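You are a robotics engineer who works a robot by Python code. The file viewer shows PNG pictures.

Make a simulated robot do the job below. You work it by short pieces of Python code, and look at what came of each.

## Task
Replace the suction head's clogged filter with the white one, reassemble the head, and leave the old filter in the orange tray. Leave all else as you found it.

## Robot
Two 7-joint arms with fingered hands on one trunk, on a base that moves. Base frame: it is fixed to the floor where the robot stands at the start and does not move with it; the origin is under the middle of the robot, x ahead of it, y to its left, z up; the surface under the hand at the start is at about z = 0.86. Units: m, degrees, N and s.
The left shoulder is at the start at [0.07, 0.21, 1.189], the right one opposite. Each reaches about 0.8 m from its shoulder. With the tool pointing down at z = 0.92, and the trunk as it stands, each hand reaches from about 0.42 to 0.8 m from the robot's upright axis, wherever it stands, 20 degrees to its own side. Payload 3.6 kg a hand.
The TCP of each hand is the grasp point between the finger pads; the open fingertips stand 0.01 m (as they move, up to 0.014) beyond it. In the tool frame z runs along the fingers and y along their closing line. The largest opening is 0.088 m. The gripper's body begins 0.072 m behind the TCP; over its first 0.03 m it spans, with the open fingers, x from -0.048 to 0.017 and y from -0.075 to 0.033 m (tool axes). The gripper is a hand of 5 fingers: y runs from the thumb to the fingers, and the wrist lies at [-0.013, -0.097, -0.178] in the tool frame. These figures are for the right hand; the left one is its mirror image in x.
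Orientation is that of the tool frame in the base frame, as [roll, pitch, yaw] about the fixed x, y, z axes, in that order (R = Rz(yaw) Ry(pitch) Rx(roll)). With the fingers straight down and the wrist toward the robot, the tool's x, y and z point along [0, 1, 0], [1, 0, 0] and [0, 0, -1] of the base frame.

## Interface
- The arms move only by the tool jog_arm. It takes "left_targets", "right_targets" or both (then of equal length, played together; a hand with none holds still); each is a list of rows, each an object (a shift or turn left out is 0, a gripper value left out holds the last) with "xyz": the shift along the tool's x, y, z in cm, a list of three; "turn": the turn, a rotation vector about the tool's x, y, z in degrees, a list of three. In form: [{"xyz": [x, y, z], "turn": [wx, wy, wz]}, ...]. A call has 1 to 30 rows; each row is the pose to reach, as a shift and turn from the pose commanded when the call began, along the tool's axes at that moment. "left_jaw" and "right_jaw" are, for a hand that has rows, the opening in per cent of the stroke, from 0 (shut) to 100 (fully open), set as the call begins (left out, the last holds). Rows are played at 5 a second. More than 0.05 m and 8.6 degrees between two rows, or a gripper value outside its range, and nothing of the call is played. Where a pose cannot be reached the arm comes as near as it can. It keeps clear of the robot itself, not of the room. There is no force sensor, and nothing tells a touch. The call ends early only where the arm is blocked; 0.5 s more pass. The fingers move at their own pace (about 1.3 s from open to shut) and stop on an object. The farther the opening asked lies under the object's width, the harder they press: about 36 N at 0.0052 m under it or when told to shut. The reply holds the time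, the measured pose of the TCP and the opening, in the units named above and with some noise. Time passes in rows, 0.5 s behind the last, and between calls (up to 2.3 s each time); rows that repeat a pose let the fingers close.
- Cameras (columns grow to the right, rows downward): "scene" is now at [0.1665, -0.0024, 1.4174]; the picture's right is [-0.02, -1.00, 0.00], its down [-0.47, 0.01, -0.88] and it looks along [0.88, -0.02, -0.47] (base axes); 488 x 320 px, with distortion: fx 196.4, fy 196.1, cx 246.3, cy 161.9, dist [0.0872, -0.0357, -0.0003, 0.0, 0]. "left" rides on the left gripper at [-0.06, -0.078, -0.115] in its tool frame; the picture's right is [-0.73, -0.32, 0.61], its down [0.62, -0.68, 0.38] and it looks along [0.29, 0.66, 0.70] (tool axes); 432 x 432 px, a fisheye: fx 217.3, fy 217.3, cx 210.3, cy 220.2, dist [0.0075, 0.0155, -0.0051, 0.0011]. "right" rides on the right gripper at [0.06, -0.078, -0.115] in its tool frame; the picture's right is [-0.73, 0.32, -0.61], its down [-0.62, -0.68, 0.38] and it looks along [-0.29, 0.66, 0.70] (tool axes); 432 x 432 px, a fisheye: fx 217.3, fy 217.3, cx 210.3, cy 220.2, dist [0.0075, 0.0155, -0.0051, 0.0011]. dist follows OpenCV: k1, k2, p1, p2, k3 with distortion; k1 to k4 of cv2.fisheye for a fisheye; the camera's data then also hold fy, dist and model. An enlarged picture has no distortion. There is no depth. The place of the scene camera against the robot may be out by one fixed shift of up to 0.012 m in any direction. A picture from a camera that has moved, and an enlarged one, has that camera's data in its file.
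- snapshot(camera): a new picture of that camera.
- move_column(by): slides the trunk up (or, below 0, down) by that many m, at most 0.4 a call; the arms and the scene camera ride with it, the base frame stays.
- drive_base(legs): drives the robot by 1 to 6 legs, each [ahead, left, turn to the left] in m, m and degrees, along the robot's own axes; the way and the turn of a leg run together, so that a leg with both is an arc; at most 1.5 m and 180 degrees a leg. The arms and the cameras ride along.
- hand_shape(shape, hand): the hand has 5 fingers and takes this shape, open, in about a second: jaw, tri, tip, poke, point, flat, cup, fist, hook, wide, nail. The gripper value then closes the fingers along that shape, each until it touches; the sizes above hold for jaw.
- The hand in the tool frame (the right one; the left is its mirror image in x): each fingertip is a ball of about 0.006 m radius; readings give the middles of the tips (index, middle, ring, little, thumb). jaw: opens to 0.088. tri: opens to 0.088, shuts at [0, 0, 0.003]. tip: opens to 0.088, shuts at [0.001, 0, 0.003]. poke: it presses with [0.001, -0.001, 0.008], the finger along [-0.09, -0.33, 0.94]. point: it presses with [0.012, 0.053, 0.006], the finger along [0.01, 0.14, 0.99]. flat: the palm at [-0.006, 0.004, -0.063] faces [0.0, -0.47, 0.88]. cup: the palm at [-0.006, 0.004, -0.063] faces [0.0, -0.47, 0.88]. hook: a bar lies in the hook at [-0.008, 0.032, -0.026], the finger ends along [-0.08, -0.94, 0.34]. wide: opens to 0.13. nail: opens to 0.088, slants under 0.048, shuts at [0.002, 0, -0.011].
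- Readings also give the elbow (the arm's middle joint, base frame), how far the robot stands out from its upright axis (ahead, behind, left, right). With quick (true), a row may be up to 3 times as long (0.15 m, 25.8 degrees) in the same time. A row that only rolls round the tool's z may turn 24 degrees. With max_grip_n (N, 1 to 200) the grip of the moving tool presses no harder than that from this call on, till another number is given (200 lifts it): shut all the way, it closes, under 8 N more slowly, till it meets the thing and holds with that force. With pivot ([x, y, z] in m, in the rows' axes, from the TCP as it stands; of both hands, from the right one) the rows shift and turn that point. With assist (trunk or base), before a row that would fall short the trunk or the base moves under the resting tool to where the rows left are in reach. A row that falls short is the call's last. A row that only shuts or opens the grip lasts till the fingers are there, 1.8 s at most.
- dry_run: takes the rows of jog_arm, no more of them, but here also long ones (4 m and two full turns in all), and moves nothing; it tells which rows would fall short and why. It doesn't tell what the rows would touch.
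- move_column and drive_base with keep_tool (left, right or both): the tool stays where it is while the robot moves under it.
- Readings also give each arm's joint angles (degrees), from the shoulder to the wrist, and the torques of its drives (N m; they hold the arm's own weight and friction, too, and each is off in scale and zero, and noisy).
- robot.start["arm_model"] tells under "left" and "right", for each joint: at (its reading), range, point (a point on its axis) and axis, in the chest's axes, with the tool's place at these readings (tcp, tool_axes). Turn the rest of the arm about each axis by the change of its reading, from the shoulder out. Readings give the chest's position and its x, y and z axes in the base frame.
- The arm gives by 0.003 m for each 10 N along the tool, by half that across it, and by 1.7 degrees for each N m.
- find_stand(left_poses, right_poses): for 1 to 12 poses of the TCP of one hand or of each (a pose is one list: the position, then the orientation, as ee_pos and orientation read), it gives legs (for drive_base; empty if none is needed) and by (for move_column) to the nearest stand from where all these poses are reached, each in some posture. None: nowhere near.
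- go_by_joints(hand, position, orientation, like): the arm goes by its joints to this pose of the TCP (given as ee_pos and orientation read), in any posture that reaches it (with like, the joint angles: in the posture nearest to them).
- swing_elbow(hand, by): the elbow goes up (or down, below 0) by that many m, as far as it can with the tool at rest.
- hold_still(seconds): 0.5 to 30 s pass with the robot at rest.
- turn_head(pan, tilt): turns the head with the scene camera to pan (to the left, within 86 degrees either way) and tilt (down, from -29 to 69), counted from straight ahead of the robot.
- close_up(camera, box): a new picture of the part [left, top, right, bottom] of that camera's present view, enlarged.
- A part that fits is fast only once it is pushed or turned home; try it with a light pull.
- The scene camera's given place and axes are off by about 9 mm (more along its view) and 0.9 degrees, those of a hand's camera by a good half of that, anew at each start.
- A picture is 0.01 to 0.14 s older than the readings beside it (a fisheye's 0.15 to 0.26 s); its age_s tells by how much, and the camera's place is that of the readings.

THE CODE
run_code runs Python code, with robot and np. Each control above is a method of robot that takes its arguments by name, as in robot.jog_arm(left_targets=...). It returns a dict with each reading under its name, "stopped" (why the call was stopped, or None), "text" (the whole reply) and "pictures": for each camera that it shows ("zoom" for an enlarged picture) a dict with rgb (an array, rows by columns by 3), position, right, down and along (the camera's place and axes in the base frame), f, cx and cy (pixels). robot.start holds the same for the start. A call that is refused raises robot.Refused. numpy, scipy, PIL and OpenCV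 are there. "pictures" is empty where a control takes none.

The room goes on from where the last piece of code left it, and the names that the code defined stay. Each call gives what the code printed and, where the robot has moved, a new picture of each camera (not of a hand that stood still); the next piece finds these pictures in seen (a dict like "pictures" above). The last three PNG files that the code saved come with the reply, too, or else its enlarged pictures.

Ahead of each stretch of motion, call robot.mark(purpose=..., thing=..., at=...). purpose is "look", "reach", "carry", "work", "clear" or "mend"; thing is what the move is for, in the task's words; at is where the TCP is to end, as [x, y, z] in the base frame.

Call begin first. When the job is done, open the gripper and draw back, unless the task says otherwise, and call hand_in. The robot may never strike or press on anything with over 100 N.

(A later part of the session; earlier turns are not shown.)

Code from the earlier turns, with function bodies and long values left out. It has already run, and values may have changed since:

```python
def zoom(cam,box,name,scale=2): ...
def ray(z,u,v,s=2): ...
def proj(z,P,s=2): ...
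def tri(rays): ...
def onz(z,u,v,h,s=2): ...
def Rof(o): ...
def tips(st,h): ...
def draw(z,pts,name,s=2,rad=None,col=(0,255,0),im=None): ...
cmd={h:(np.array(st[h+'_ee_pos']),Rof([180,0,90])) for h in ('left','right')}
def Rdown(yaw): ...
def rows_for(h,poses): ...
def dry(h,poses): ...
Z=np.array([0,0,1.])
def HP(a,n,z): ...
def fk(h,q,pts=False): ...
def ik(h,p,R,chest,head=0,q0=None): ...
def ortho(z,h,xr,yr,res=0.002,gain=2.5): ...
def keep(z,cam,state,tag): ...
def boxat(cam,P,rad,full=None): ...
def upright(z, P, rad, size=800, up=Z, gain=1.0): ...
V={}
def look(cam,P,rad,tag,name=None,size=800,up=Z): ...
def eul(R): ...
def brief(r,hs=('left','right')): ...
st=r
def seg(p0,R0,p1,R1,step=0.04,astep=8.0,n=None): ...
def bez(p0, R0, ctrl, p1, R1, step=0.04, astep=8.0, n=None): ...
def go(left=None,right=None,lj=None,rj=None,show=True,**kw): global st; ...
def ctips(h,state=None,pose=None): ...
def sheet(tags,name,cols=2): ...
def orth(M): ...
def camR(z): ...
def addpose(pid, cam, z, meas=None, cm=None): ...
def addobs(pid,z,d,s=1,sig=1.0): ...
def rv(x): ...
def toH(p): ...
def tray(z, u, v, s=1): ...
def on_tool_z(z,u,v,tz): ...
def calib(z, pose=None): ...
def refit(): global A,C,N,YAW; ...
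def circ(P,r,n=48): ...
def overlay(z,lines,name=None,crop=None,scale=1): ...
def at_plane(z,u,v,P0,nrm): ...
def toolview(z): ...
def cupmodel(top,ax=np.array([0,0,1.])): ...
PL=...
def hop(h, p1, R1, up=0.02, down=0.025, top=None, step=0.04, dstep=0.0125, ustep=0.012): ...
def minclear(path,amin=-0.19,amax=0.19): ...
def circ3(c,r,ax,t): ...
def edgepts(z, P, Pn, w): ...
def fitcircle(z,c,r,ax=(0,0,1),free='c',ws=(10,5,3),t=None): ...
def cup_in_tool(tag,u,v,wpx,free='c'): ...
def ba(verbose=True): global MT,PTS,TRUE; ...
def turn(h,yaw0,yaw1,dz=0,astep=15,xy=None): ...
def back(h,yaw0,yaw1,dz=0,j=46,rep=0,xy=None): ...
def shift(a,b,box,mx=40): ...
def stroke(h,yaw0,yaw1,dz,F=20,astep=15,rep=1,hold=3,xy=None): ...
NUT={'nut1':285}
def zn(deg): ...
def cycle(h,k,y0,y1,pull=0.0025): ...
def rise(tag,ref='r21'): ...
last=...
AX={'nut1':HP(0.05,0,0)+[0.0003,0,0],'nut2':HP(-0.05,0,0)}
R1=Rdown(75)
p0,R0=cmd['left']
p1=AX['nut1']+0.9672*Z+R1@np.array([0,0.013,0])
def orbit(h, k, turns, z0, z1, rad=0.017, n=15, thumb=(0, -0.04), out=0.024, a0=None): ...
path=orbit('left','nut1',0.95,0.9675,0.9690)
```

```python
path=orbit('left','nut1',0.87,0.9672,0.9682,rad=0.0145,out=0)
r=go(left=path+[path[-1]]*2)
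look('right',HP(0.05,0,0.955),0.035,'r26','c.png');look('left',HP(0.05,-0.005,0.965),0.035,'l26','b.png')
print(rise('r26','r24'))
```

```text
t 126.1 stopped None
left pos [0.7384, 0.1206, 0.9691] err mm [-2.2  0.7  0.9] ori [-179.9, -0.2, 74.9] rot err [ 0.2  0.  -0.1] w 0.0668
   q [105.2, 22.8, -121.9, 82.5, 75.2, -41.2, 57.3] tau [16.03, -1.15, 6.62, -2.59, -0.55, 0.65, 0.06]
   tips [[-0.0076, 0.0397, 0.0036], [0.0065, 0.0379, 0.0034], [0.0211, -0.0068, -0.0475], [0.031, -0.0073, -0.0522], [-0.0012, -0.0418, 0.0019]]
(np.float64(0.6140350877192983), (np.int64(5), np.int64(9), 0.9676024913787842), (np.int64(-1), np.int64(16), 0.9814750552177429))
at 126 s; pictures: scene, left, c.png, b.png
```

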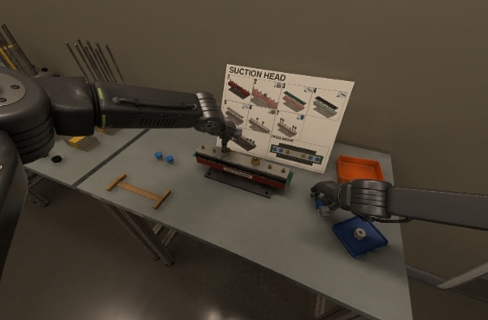

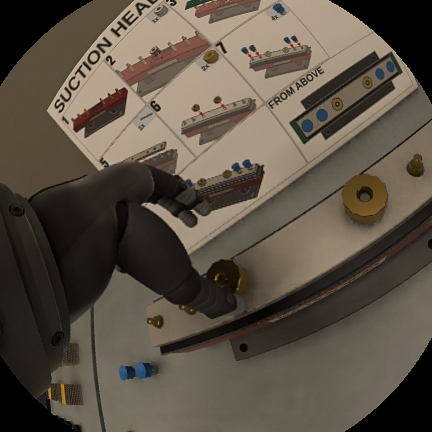

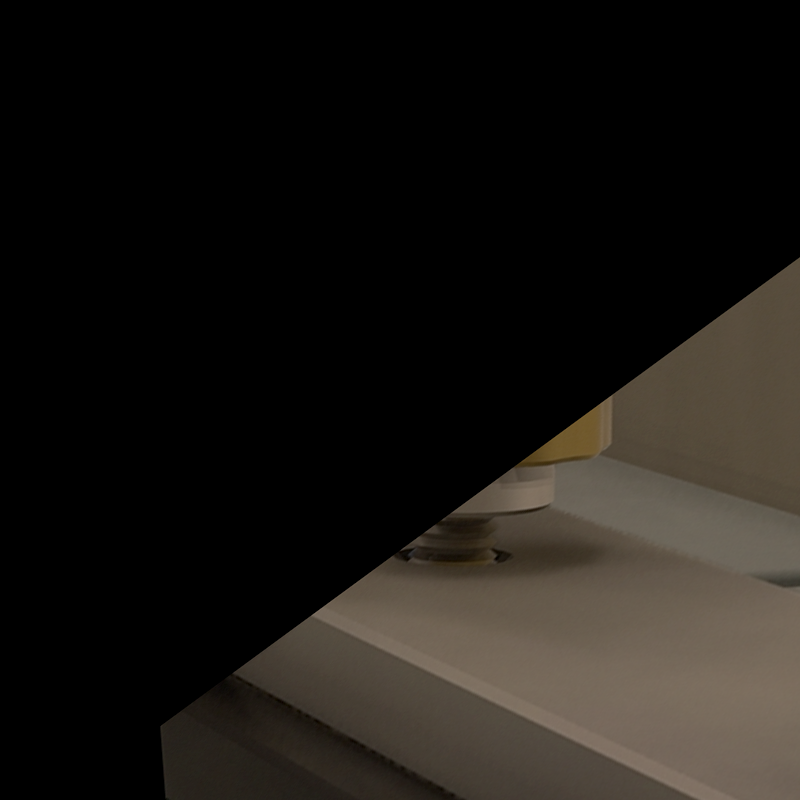

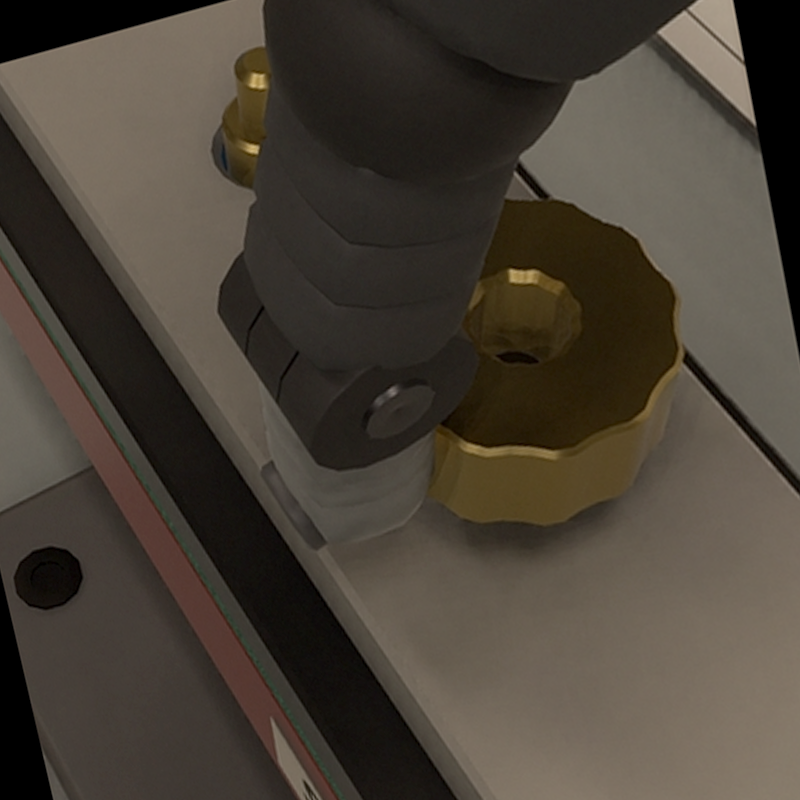

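```python
p0,R0=cmd['left']
p1=AX['nut1']+0.9678*Z
path=seg(p0,R0,p1,Rdown(60),n=3)
r=go(left=path,lj=60,show=False)
path=[cmd['left']]*3+turn('left',60,138,dz=0.003,astep=13);path+=[path[-1]]*2
r=go(left=path,lj=0,max_grip_n=20)
look('right',HP(0.05,0,0.955),0.035,'r27','c.png');look('left',HP(0.05,0,0.96),0.035,'l27','b.png')
print(rise('r27','r24'))
```

```text
t 131.3 stopped None
left pos [0.7163, 0.1274, 0.9679] err mm [ 0.3  0.7 -2.9] ori [180.0, 0.1, 138.1] rot err [-0.1 -0.1  0.1] w 0.0162
   q [106.6, 7.6, -124.4, 75.9, 79.7, -78.6, 117.3] tau [17.26, 0.0, 6.11, -1.66, -0.16, -0.41, -0.09]
   tips [[-0.0073, 0.0133, 0.003], [0.0061, 0.0162, 0.004], [0.0208, -0.0038, -0.0549], [0.0305, -0.0045, -0.0591], [0.0016, -0.0183, 0.0023]]
(np.float64(1.0526315789473684), (np.int64(15), np.int64(-14), 0.8592084646224976), (np.int64(10), np.int64(-2), 0.6597502827644348))
at 131 s; pictures: scene, left, c.png, b.png
```

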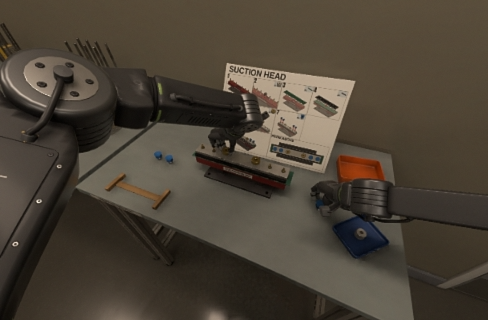

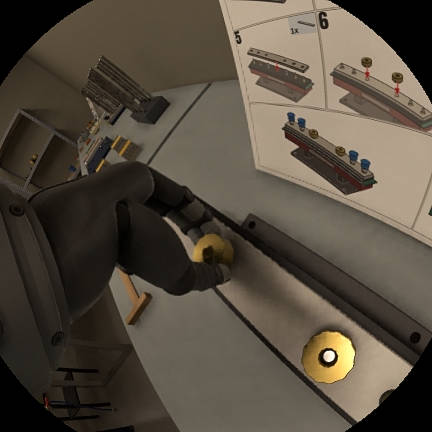

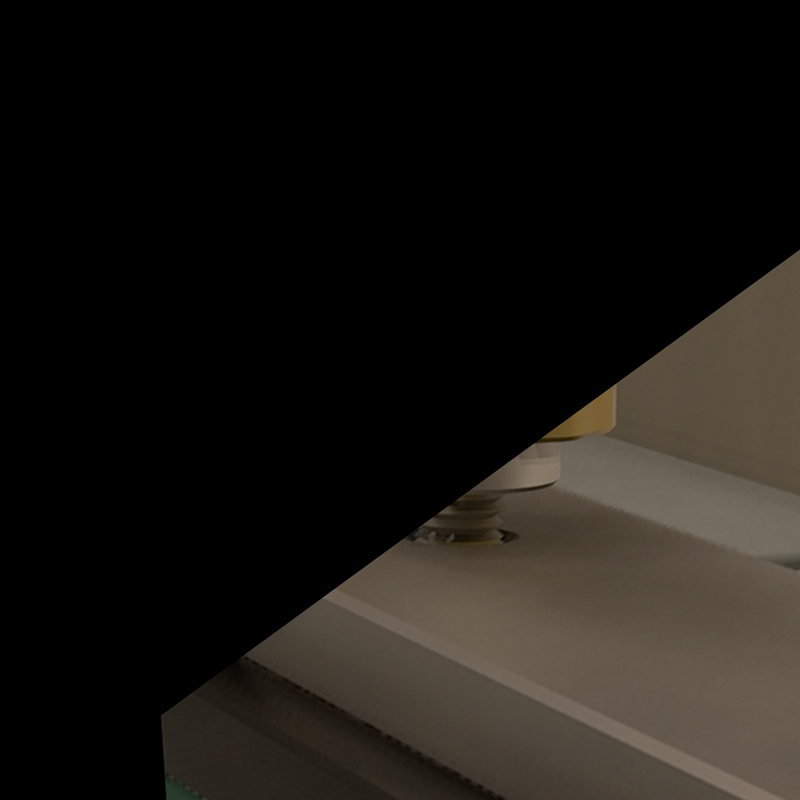

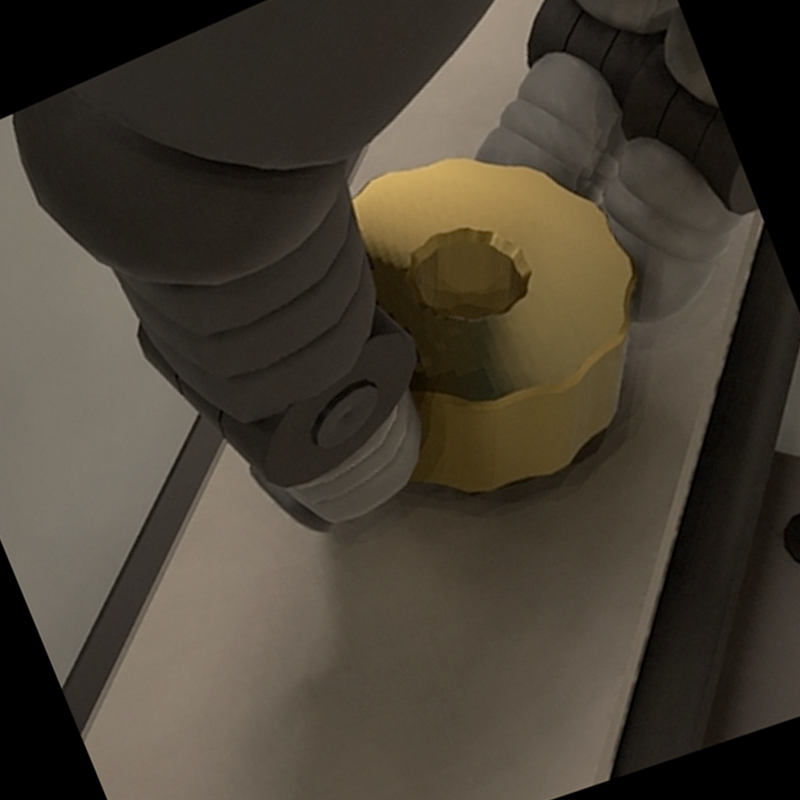

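```python
p0,R0=cmd['left']
r=go(left=seg(p0,R0,p0+0.003*Z,R0,n=2)+[(p0+0.003*Z,R0)]*2)
look('right',HP(0.05,0,0.955),0.035,'r28','c.png');look('left',HP(0.05,0,0.96),0.035,'l28','b.png')
```

```text
t 132.2 stopped None
left pos [0.7171, 0.127, 0.9692] err mm [ 1.1  0.3 -4.6] ori [-179.9, -0.1, 138.0] rot err [-0.   0.1  0. ] w 0.0161
   q [106.7, 7.6, -124.2, 75.9, 79.8, -78.8, 117.1] tau [20.85, -0.14, 8.01, -2.78, -0.91, -0.24, 0.02]
   tips [[-0.0073, 0.0133, 0.003], [0.006, 0.015, 0.0042], [0.0208, -0.0038, -0.0549], [0.0305, -0.0045, -0.0591], [0.0001, -0.0186, 0.0023]]
at 132 s; pictures: scene, c.png, b.png
```

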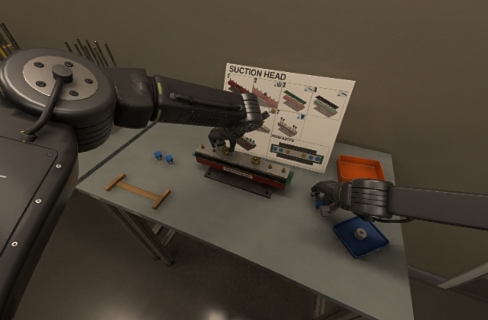

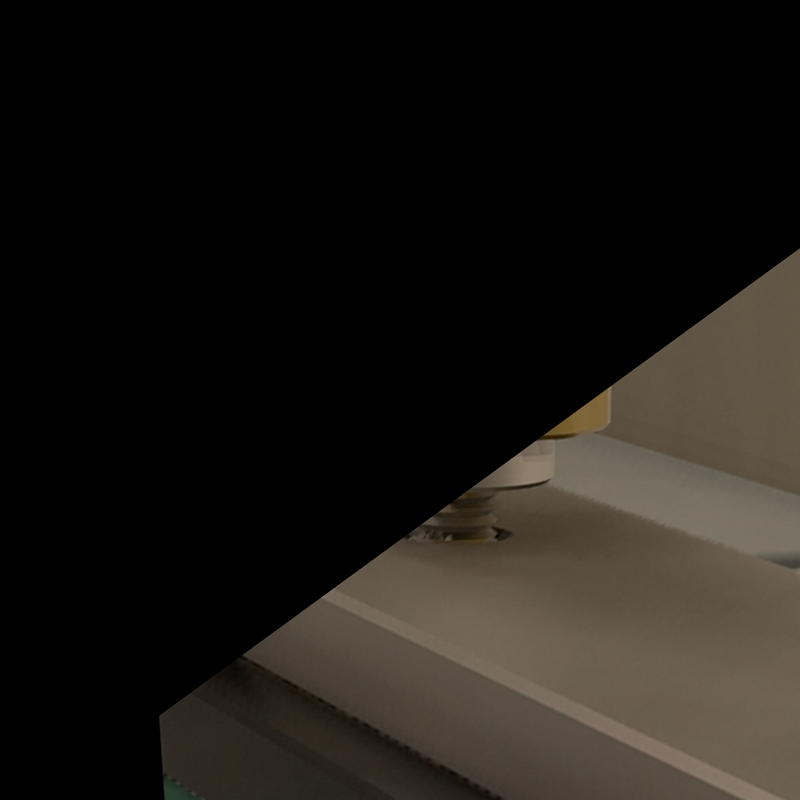

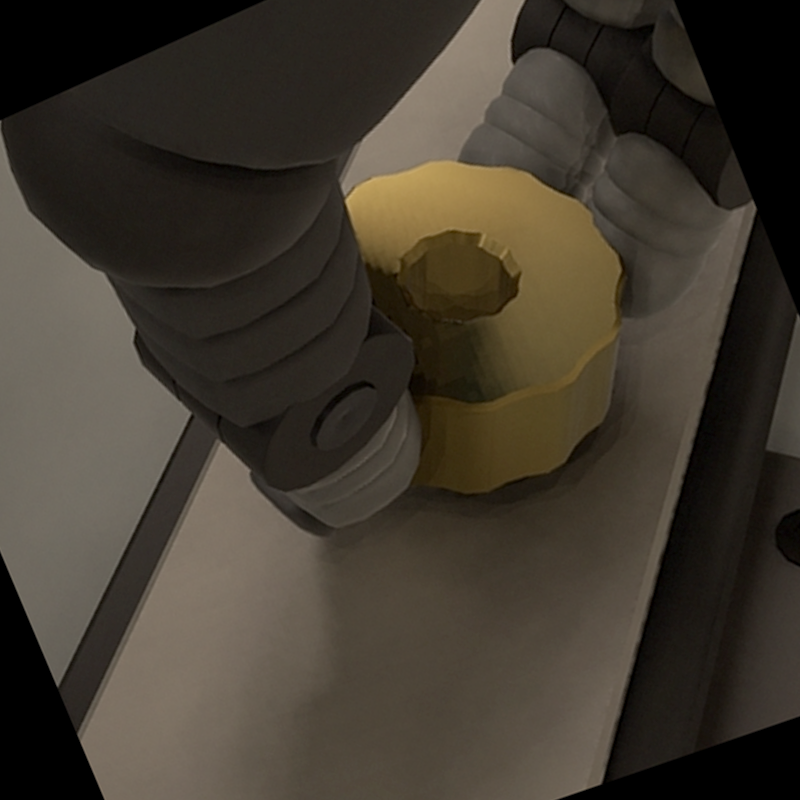

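```python
import time; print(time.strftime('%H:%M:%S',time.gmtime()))
p0,R0=cmd['left'];pz=AX['nut1']+0.968*Z
path=[(pz,R0)]*2+[(pz,Rdown(116)),(pz,Rdown(94))]
r=go(left=path,lj=50,show=False)
R1=Rdown(75);p1=pz+R1@np.array([0,0.015,0])
path=seg(*cmd['left'],p1,R1,n=3)
cmd_keep=cmd['left'];cmd['left']=path[-1];path+=orbit('left','nut1',0.93,0.968,0.9692,rad=0.012);cmd['left']=cmd_keep
r=go(left=path+[path[-1]],lj=76)
look('right',HP(0.05,0,0.955),0.035,'r29','c.png');look('left',HP(0.05,-0.005,0.965),0.035,'l29','b.png')
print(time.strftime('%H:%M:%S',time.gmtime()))
```

```text
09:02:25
t 138.4 stopped None
left pos [0.7302, 0.117, 0.9708] err mm [-0.4  0.8  1.6] ori [-180.0, -0.2, 74.9] rot err [ 0.2 -0.1 -0.1] w 0.069
   q [107.3, 22.7, -123.3, 85.2, 74.7, -41.1, 60.2] tau [15.29, -0.41, 5.99, -2.12, -0.19, 0.25, -0.12]
   tips [[-0.0072, 0.0392, 0.0046], [0.0069, 0.0395, 0.0027], [0.0214, -0.006, -0.0462], [0.0304, -0.0071, -0.0519], [-0.0014, -0.0405, 0.0033]]
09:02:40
at 138 s; pictures: scene, left, c.png, b.png
```

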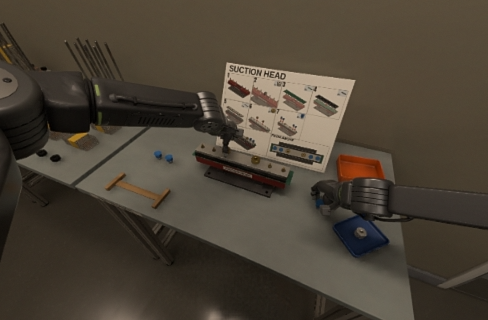

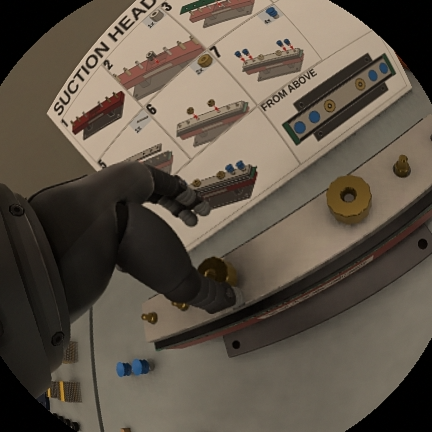

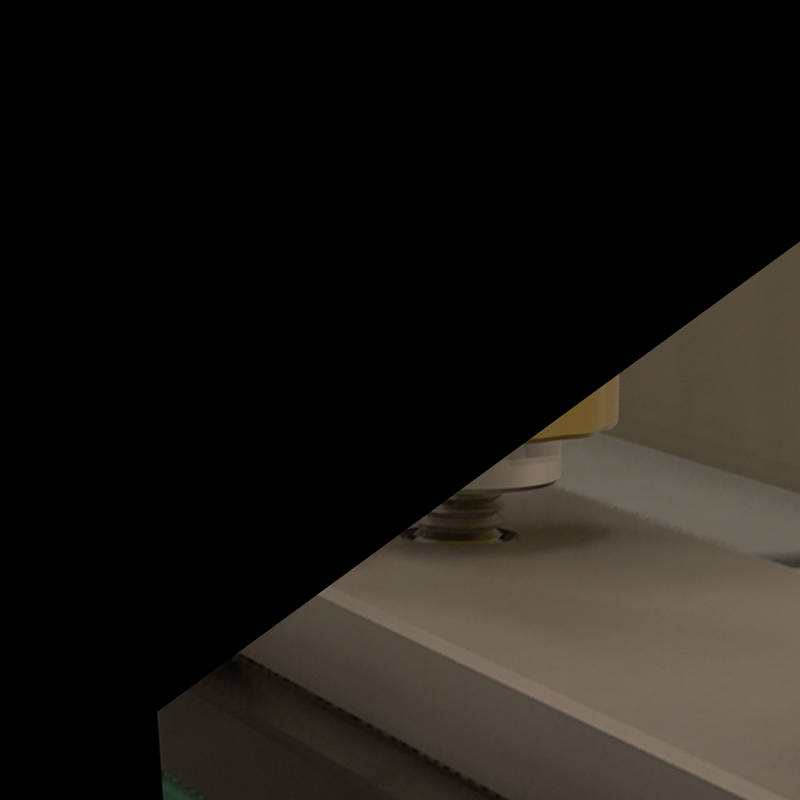

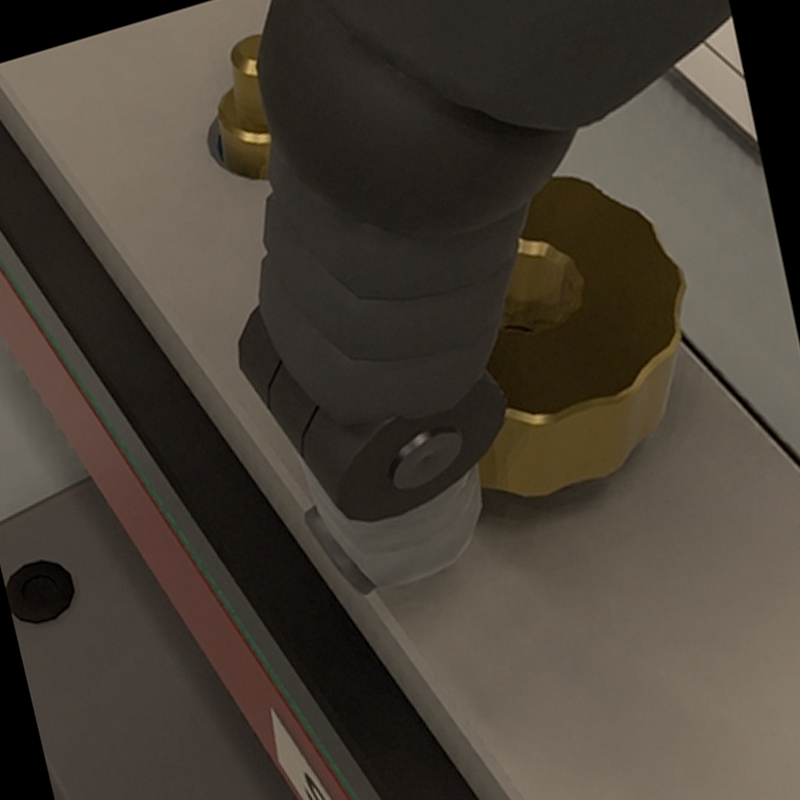

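```python
NUT['nut1']=1410
pz=AX['nut1']+zn(NUT['nut1'])*Z
path=seg(*cmd['left'],pz,Rdown(67),n=2);
path+=[(pz,Rdown(y)) for y in (47,27,7,-12)]
r=go(left=[path[0]]+path,lj=50,show=False)
r=stroke('left',-12,138,0.003,rep=2);NUT['nut1']+=150
look('right',HP(0.05,0,0.955),0.035,'r30','c.png');look('left',HP(0.05,0,0.96),0.035,'l30','b.png')
```

```text
t 144.9 stopped None
left pos [0.715, 0.1278, 0.9713] err mm [-1.   1.1 -0.1] ori [179.9, -0.1, 137.9] rot err [ 0.1  0.  -0.1] w 0.0185
   q [106.7, 7.7, -123.9, 75.7, 79.7, -79.1, 116.6] tau [15.61, -0.36, 5.31, -1.99, -0.36, -0.11, -0.03]
   tips [[-0.0073, 0.0157, 0.002], [0.0066, 0.0151, 0.0031], [0.0211, -0.0031, -0.0551], [0.031, -0.005, -0.0593], [0.0007, -0.0169, 0.0016]]
at 145 s; pictures: scene, left, c.png, b.png
```

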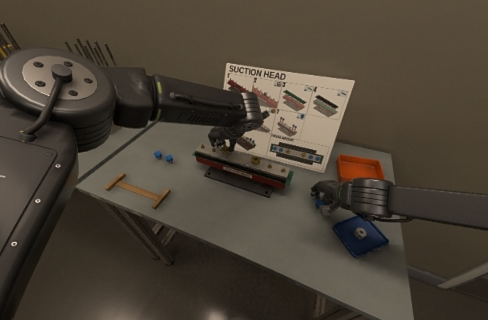

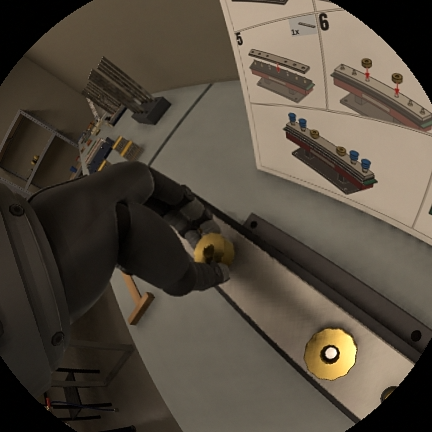

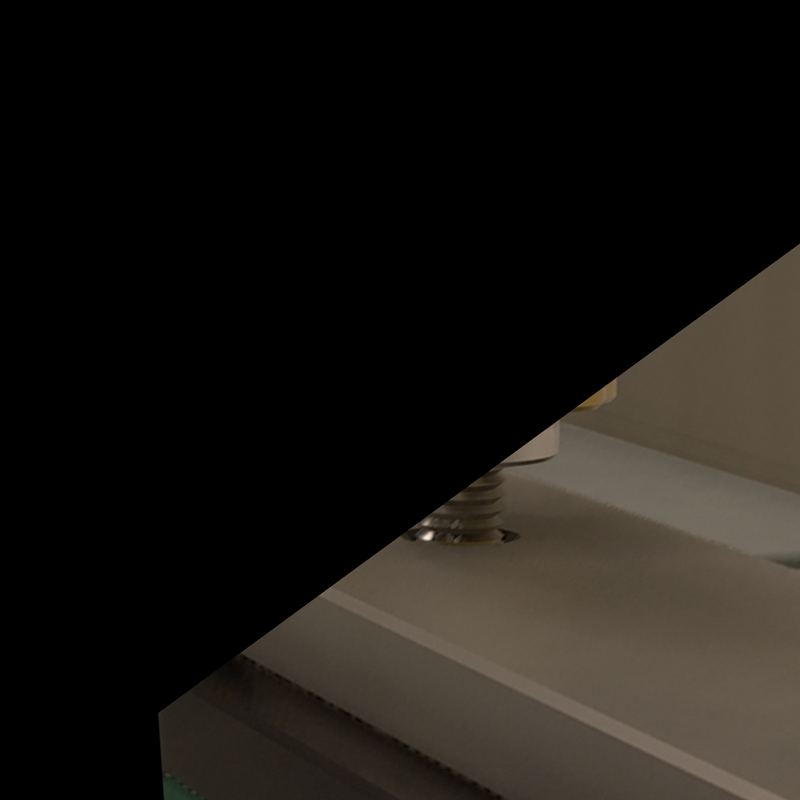

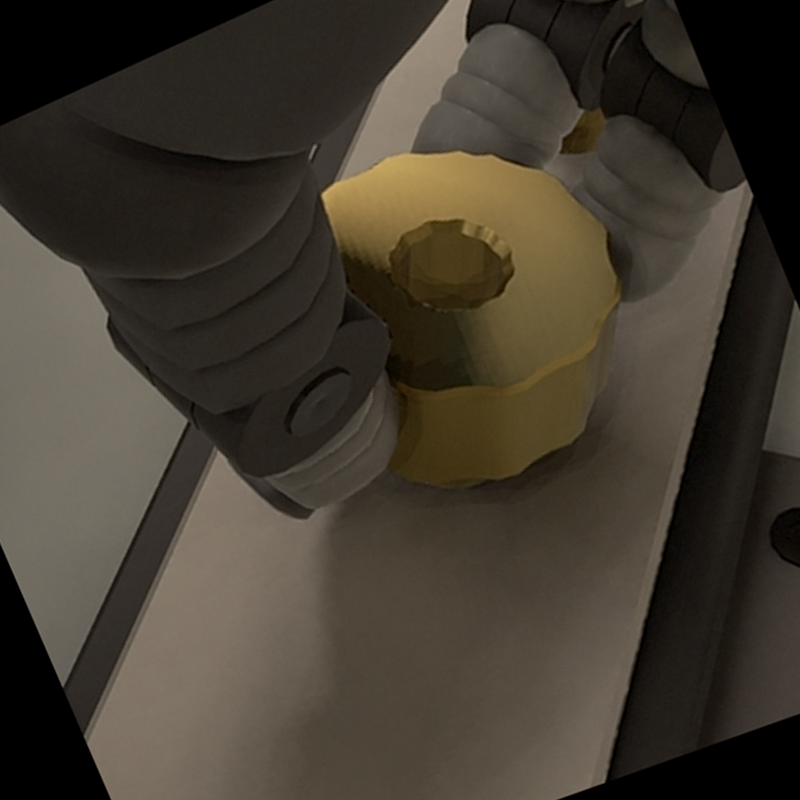

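```python
PL['nut1']=(HP(0.228,0.03,0.8745),Rdown(58));PL['nut2']=(HP(0.213,-0.05,0.8745),Rdown(70))
p1,R1=PL['nut1']
path=hop('left',p1,R1,up=0.012,down=0.014,top=1.06,dstep=0.007,ustep=0.006)
print(len(path),np.round([toH(p) for p,R in path],3));print(dry('left',path).split('\n')[0])
```

```text
17 [[0.05  0.    0.977]
 [0.05  0.    0.983]
 [0.052 0.001 0.997]
 [0.061 0.002 1.013]
 [0.079 0.005 1.025]
 [0.102 0.009 1.032]
 [0.129 0.013 1.031]
 [0.155 0.018 1.023]
 [0.179 0.022 1.008]
 [0.199 0.025 0.988]
 [0.213 0.027 0.965]
 [0.221 0.029 0.942]
 [0.226 0.03  0.921]
 [0.228 0.03  0.902]
 [0.228 0.03  0.889]
 [0.228 0.03  0.882]
 [0.228 0.03  0.874]]
every row is in reach
at 145 s; pictures: scene
```

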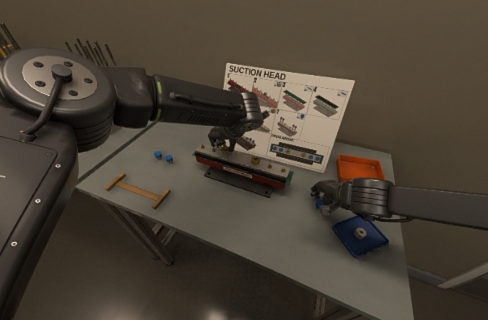

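```python
robot.mark(purpose='carry',thing='left nut',at=p1.tolist())
r=go(left=path,show=False)
robot.mark(purpose='clear',thing='left nut',at=(p1+[0,0,0.03]).tolist())
r=go(left=[cmd['left']],lj=48)
look('left',cmd['left'][0]-0.004*Z,0.035,'l31','a.png');look('right',HP(0.05,0,0.955),0.025,'r31','b.png');look('scene',HP(0.05,0,0.955),0.025,'s31','c.png')
```

```text
t 151.0 stopped None
left pos [0.8083, 0.2834, 0.876] err mm [-0.3  1.9  1.5] ori [-180.0, 0.0, 58.0] rot err [0. 0. 0.] w 0.042
   q [79.0, 27.9, -97.5, 40.4, 111.2, -40.3, -29.5] tau [16.35, 0.25, 4.7, -0.68, 0.16, 0.41, -0.06]
   tips [[-0.0071, 0.0276, 0.0041], [0.0071, 0.0271, 0.0022], [0.0205, -0.0062, -0.0467], [0.0299, -0.0068, -0.0523], [-0.0005, -0.0283, 0.0029]]
at 151 s; pictures: scene, left, a.png, b.png, c.png
```

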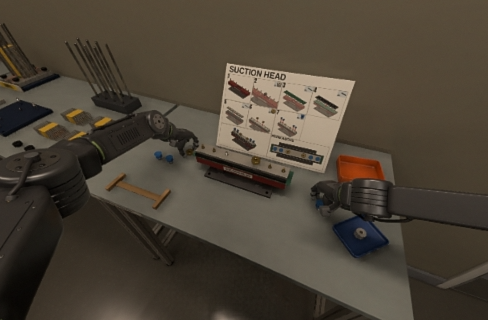

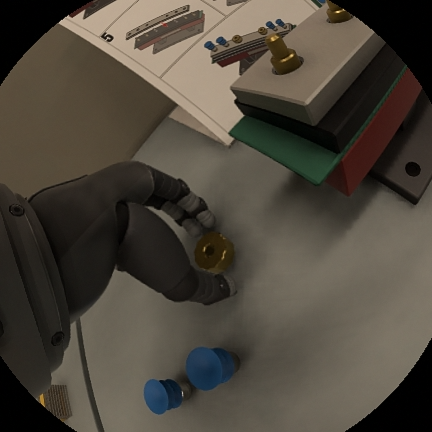

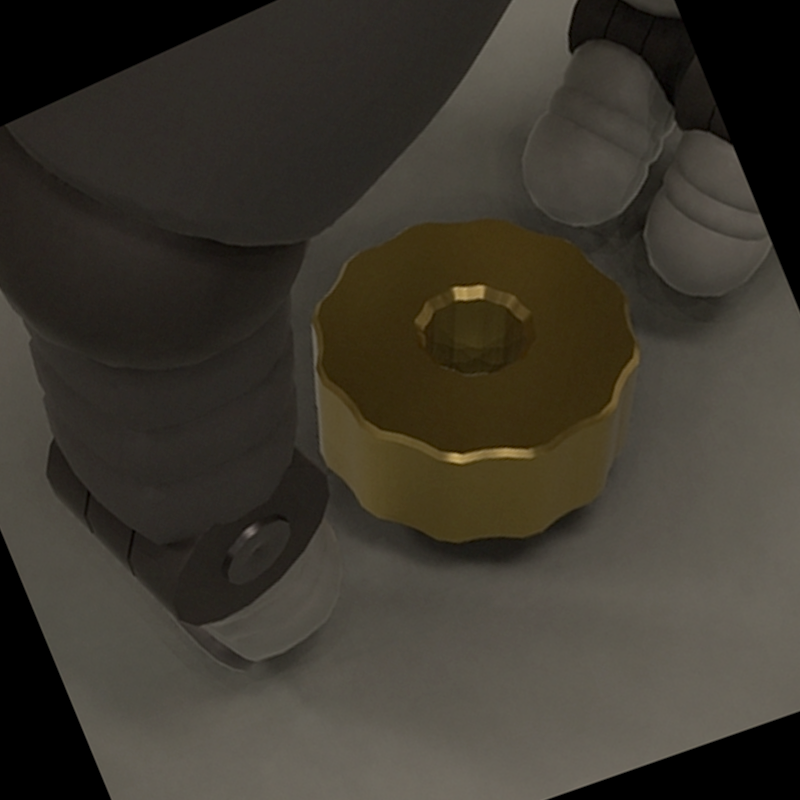

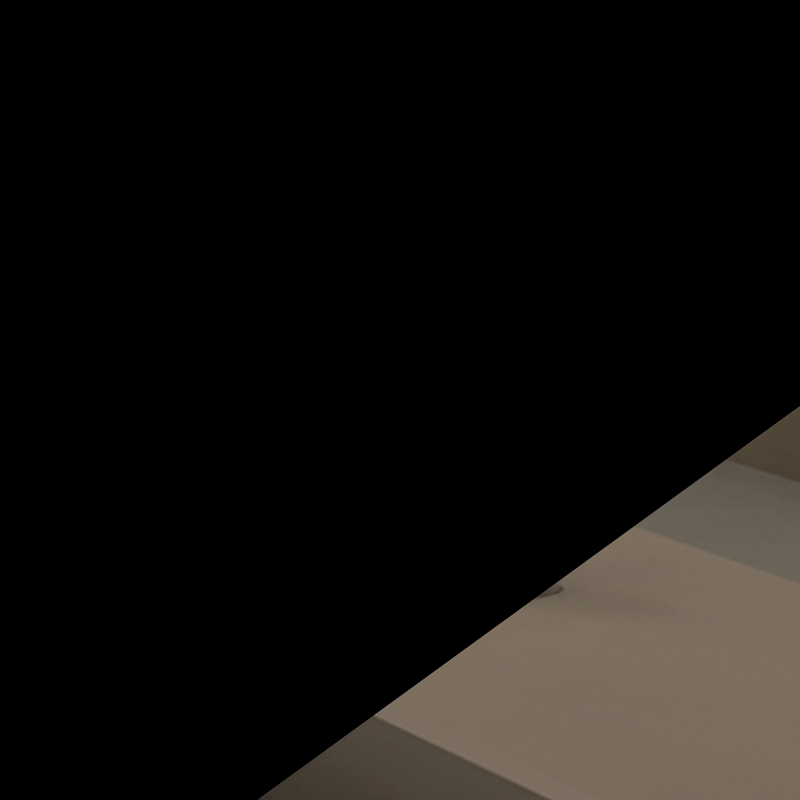

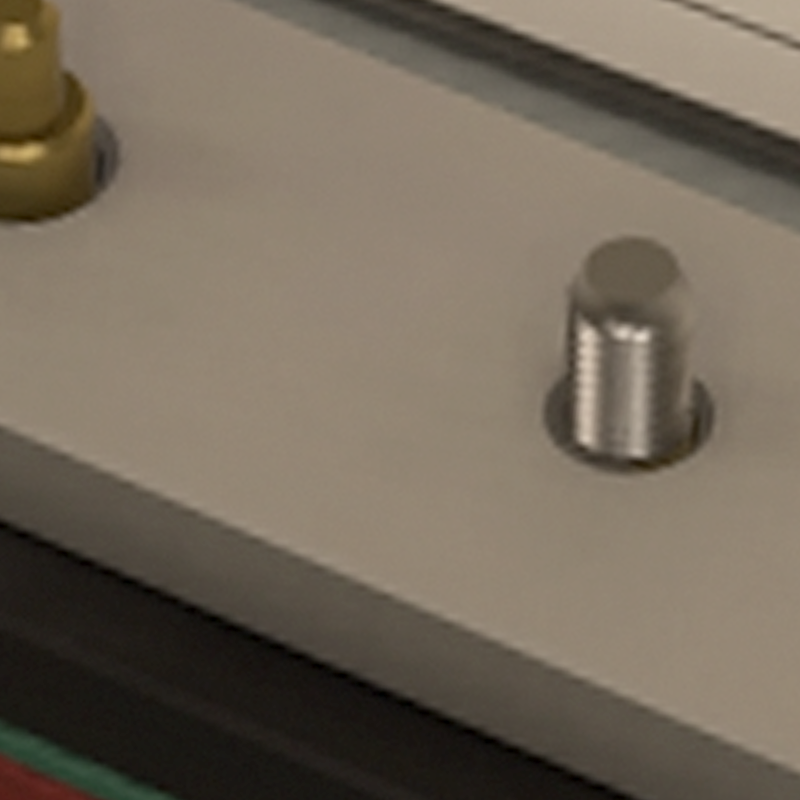

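```python
print(on_tool_z(V['l31'],476,328,-0.002))
chest=np.array([0.105,0.049,1.194])
q=np.array([85.,17,-91,43,125,-78,-81])
for y in (-25,-12,0,30,60,90,120,138,150):
    q,e,mg=ik('left',HP(-0.05,0,0.965),Rdown(y),chest,0,q);print(y,np.round(q),round(e,2),round(mg))
```

```text
[ 0.0004  0.0004 -0.002 ]
-25 [  89.    6. -102.   42.  136.  -77.  -87.] 0.0 4
-12 [  89.   12. -101.   55.  131.  -65.  -71.] 0.0 16
0 [  92.   16. -104.   64.  128.  -54.  -56.] 0.0 27
30 [  99.   21. -114.   81.  105.  -34.   -5.] 0.0 33
60 [ 110.   14. -128.   90.   75.  -33.   61.] 0.0 19
90 [ 113.    5. -130.   90.   72.  -50.   97.] 0.0 17
120 [ 114.   -6. -135.   80.   88.  -63.  116.] 0.0 12
138 [ 112.  -12. -137.   70.   99.  -72.  123.] 0.0 9
150 [ 110.  -16. -139.   62.  106.  -78.  127.] 0.0 3
at 151 s; pictures: none, as the robot has not moved
```

```python
Y0,Y1=-23,145
AX['nut2']=HP(-0.05,0,0)+[0.0003,-0.0003,0]
p1=AX['nut2']+0.9632*Z
p0,R0=cmd['left']
a=p0+0.02*Z;b=p1+0.02*Z
path=seg(p0,R0,a,R0,n=2)+bez(a,R0,[a+0.2*Z,[b[0],b[1],1.04]],b,Rdown(Y0),step=0.04)+seg(b,Rdown(Y0),p1,Rdown(Y0),n=2)
print(len(path),np.round([toH(p) for p,R in path],3));d=dry('left',path).split('\n')[0];print(d)
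assert d.startswith('every') and minclear(path[:-3],amax=0.2)>0.985
robot.mark(purpose='reach',thing='right nut',at=p1.tolist())
r=go(left=path+[path[-1]]*2,lj=48)
look('left',HP(-0.05,0,0.96),0.035,'l32','a.png');look('right',HP(-0.05,0,0.955),0.035,'r32','b.png')
```

```text
18 [[ 0.228  0.03   0.885]
 [ 0.228  0.03   0.895]
 [ 0.227  0.03   0.911]
 [ 0.224  0.03   0.932]
 [ 0.217  0.029  0.956]
 [ 0.203  0.027  0.982]
 [ 0.181  0.025  1.004]
 [ 0.152  0.022  1.021]
 [ 0.12   0.019  1.031]
 [ 0.087  0.015  1.035]
 [ 0.054  0.011  1.035]
 [ 0.023  0.008  1.03 ]
 [-0.005  0.005  1.022]
 [-0.028  0.003  1.011]
 [-0.044  0.001  0.998]
 [-0.05   0.     0.983]
 [-0.05   0.     0.973]
 [-0.05   0.     0.963]]
every row is in reach
t 155.8 stopped None
left pos [0.6786, 0.0348, 0.964] err mm [-0.8  1.5  0.8] ori [-179.9, 0.3, -23.1] rot err [ 0.2  0.2 -0.1] w 0.042
   q [86.4, 7.8, -92.7, 45.3, 126.3, -77.5, -81.3] tau [16.4, -1.12, 5.13, -0.19, 0.46, 0.01, -0.13]
   tips [[-0.0071, 0.0276, 0.0041], [0.0071, 0.0271, 0.0022], [0.0205, -0.0062, -0.0467], [0.0299, -0.0068, -0.0523], [-0.0005, -0.0283, 0.0029]]
at 156 s; pictures: scene, left, a.png, b.png
```

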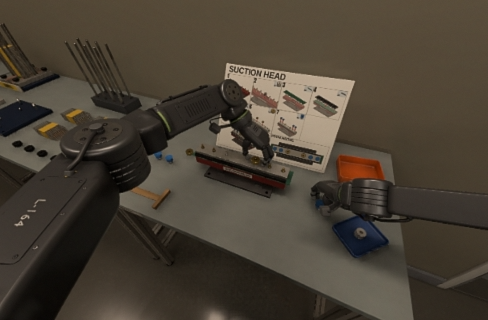

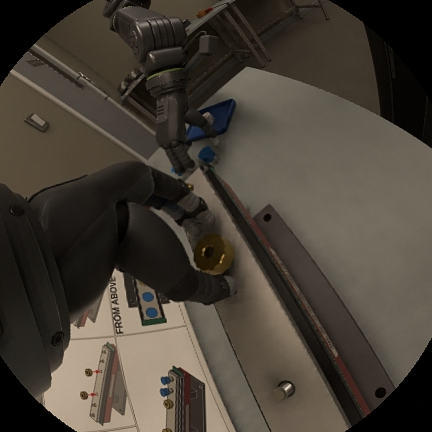

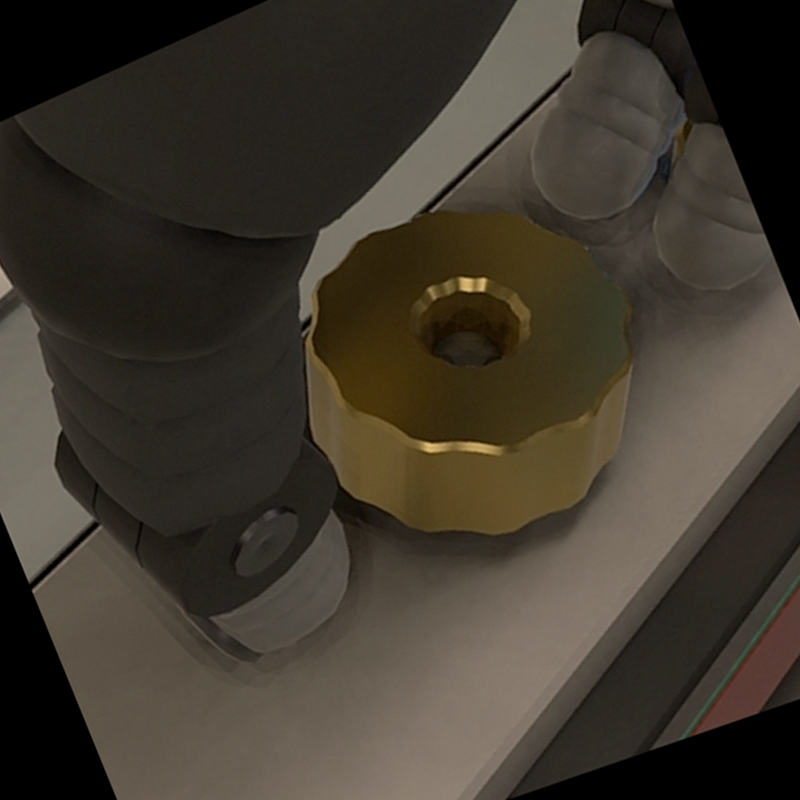

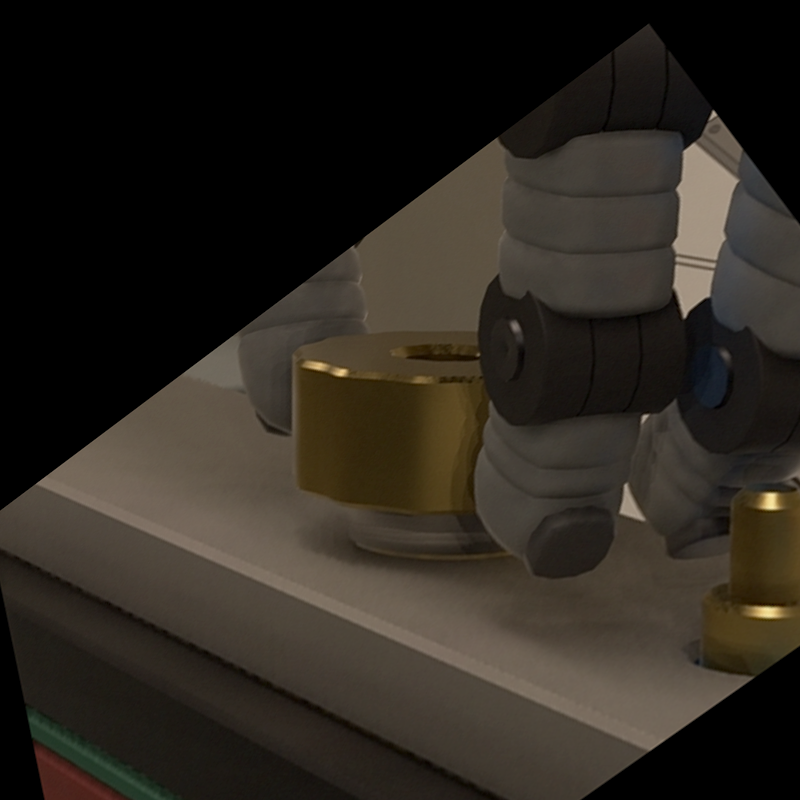

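```python
print(on_tool_z(V['l32'],470,321,-0.002))
def back(h,yaw0,yaw1,dz=0,j=46,show=False,hold=1):
    path=[cmd[h]]*hold+turn(h,yaw0,yaw1,dz=dz,astep=21.5)
    return go(**{h:path,h[0]+'j':j},show=show)
def stroke(h,yaw0,yaw1,dz,F=20,astep=17,rep=0,hold=3,show=True):
    path=[cmd[h]]*hold+turn(h,yaw0,yaw1,dz=dz,astep=astep); path+=[path[-1]]*rep
    return go(**{h:path,h[0]+'j':0},max_grip_n=F,show=show)
def zn(deg): return 0.9632+deg/360*0.00125
robot.mark(purpose='work',thing='right nut',at=(AX['nut2']+zn(1440)*Z).tolist())
r=stroke('left',Y0,Y1,0.0005,F=32,astep=14);NUT['nut2']=155
look('right',HP(-0.05,0,0.955),0.035,'r33','a.png')
assert not r['stopped']
for i in range(3):
    r=back('left',Y1,Y0,dz=zn(NUT['nut2'])-cmd['left'][0][2]); assert not r['stopped']
    r=stroke('left',Y0,Y1,0.0006); assert not r['stopped']; NUT['nut2']+=Y1-Y0
look('right',HP(-0.05,0,0.955),0.035,'r34','b.png');print(NUT)
```

```text
[ 0.0013 -0.0003 -0.002 ]
t 160.0 stopped None
left pos [0.6754, 0.0367, 0.9625] err mm [-4.   3.4 -1.2] ori [-179.6, -0.2, 145.1] rot err [-0.2  0.4  0.1] w 0.0075
   q [108.3, -10.1, -129.5, 67.1, 94.6, -81.4, 126.6] tau [18.82, 1.75, 5.54, -5.46, -1.7, 0.91, 0.28]
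   tips [[-0.0078, 0.0124, 0.0043], [0.0085, 0.0085, 0.0037], [0.0214, -0.0025, -0.0556], [0.0311, -0.0051, -0.0599], [-0.0003, -0.0116, 0.0022]]
t 167.6 stopped None
left pos [0.6793, 0.0342, 0.965] err mm [-0.1  0.9  0.7] ori [-180.0, -0.1, 145.3] rot err [0.1 0.1 0.3] w 0.0193
   q [108.8, -10.7, -130.1, 66.4, 95.4, -81.2, 126.4] tau [14.91, 1.3, 3.24, -2.94, -0.15, -0.59, -0.12]
   tips [[-0.0085, 0.0145, 0.0033], [0.007, 0.0144, 0.0034], [0.0216, -0.0042, -0.0553], [0.0307, -0.0053, -0.0592], [-0.0002, -0.0168, 0.0022]]
t 175.2 stopped None
left pos [0.6814, 0.0331, 0.9648] err mm [ 2.  -0.2 -0.1] ori [179.9, 0.2, 145.3] rot err [-0.  -0.2  0.3] w 0.0182
   q [108.2, -10.3, -129.5, 66.5, 94.3, -81.5, 127.0] tau [13.61, 2.67, 1.83, -2.37, 0.02, -1.56, -0.15]
   tips [[-0.009, 0.0138, 0.0031], [0.0069, 0.0163, 0.0034], [0.0212, -0.004, -0.0553], [0.031, -0.0042, -0.0603], [-0.0029, -0.0157, 0.0022]]
t 183.2 stopped None
left pos [0.6791, 0.0346, 0.9665] err mm [-0.3  1.3  1. ] ori [-179.9, -0.1, 145.2] rot err [-0.   0.1  0.2] w 0.0174
   q [108.9, -10.2, -129.5, 66.8, 95.1, -81.4, 126.3] tau [14.37, 1.63, 2.72, -2.62, -0.14, -0.72, -0.04]
   tips [[-0.0084, 0.0146, 0.003], [0.0083, 0.0152, 0.0032], [0.0207, -0.004, -0.0543], [0.0312, -0.0049, -0.0603], [-0.0005, -0.0171, 0.0016]]
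{'nut1': 1560, 'nut2': 659}
at 183 s; pictures: scene, left, a.png, b.png
```

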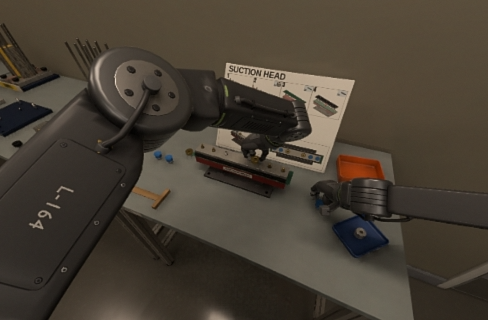

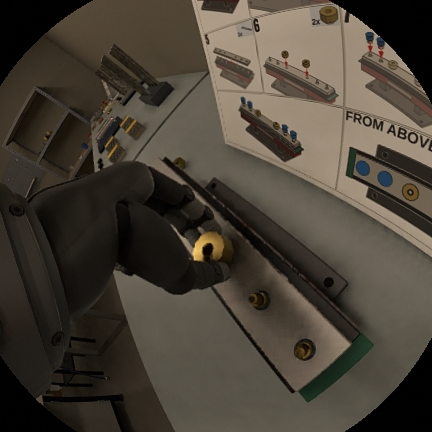

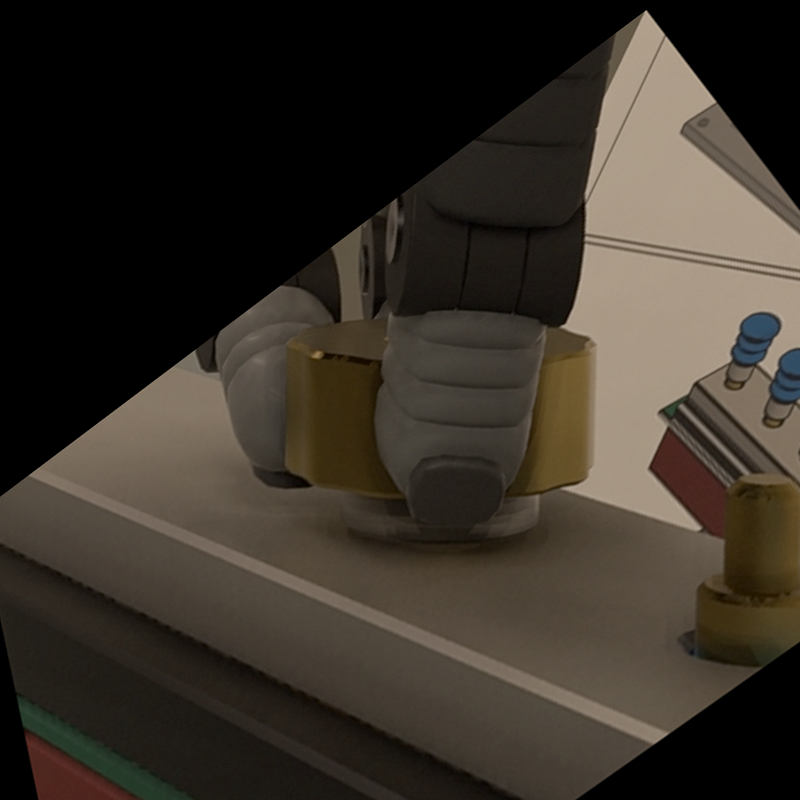

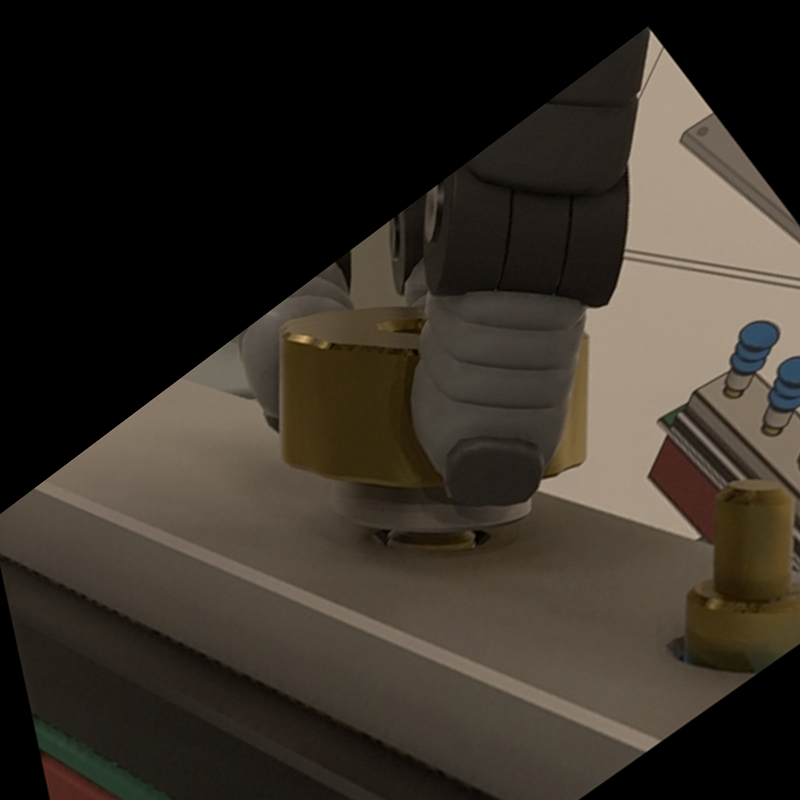

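```python
for i in range(5):
    r=back('left',Y1,Y0,dz=zn(NUT['nut2'])-cmd['left'][0][2]); assert not r['stopped']
    last=(i==4)
    r=stroke('left',Y0,Y1,0.0035 if last else 0.0006,F=18,rep=2 if last else 0,show=last); assert not r['stopped']; NUT['nut2']+=Y1-Y0
    if i==3: look('right',HP(-0.05,0,0.955),0.035,'r35','a.png')
look('right',HP(-0.05,0,0.955),0.035,'r36','b.png');print(NUT)
```

```text
t 221.9 stopped None
left pos [0.6784, 0.0335, 0.9713] err mm [-1.   0.2 -0. ] ori [-180.0, 0.0, 145.1] rot err [-0.   0.   0.1] w 0.0162
   q [109.6, -10.6, -130.2, 66.8, 95.9, -81.0, 126.1] tau [14.49, 0.82, 4.35, -3.32, -0.38, -0.13, -0.07]
   tips [[-0.0086, 0.014, 0.0036], [0.0083, 0.0144, 0.0031], [0.0211, -0.0036, -0.0547], [0.0306, -0.0051, -0.059], [-0.0002, -0.0174, 0.0023]]
{'nut1': 1560, 'nut2': 1499}
at 222 s; pictures: scene, left, a.png, b.png
```

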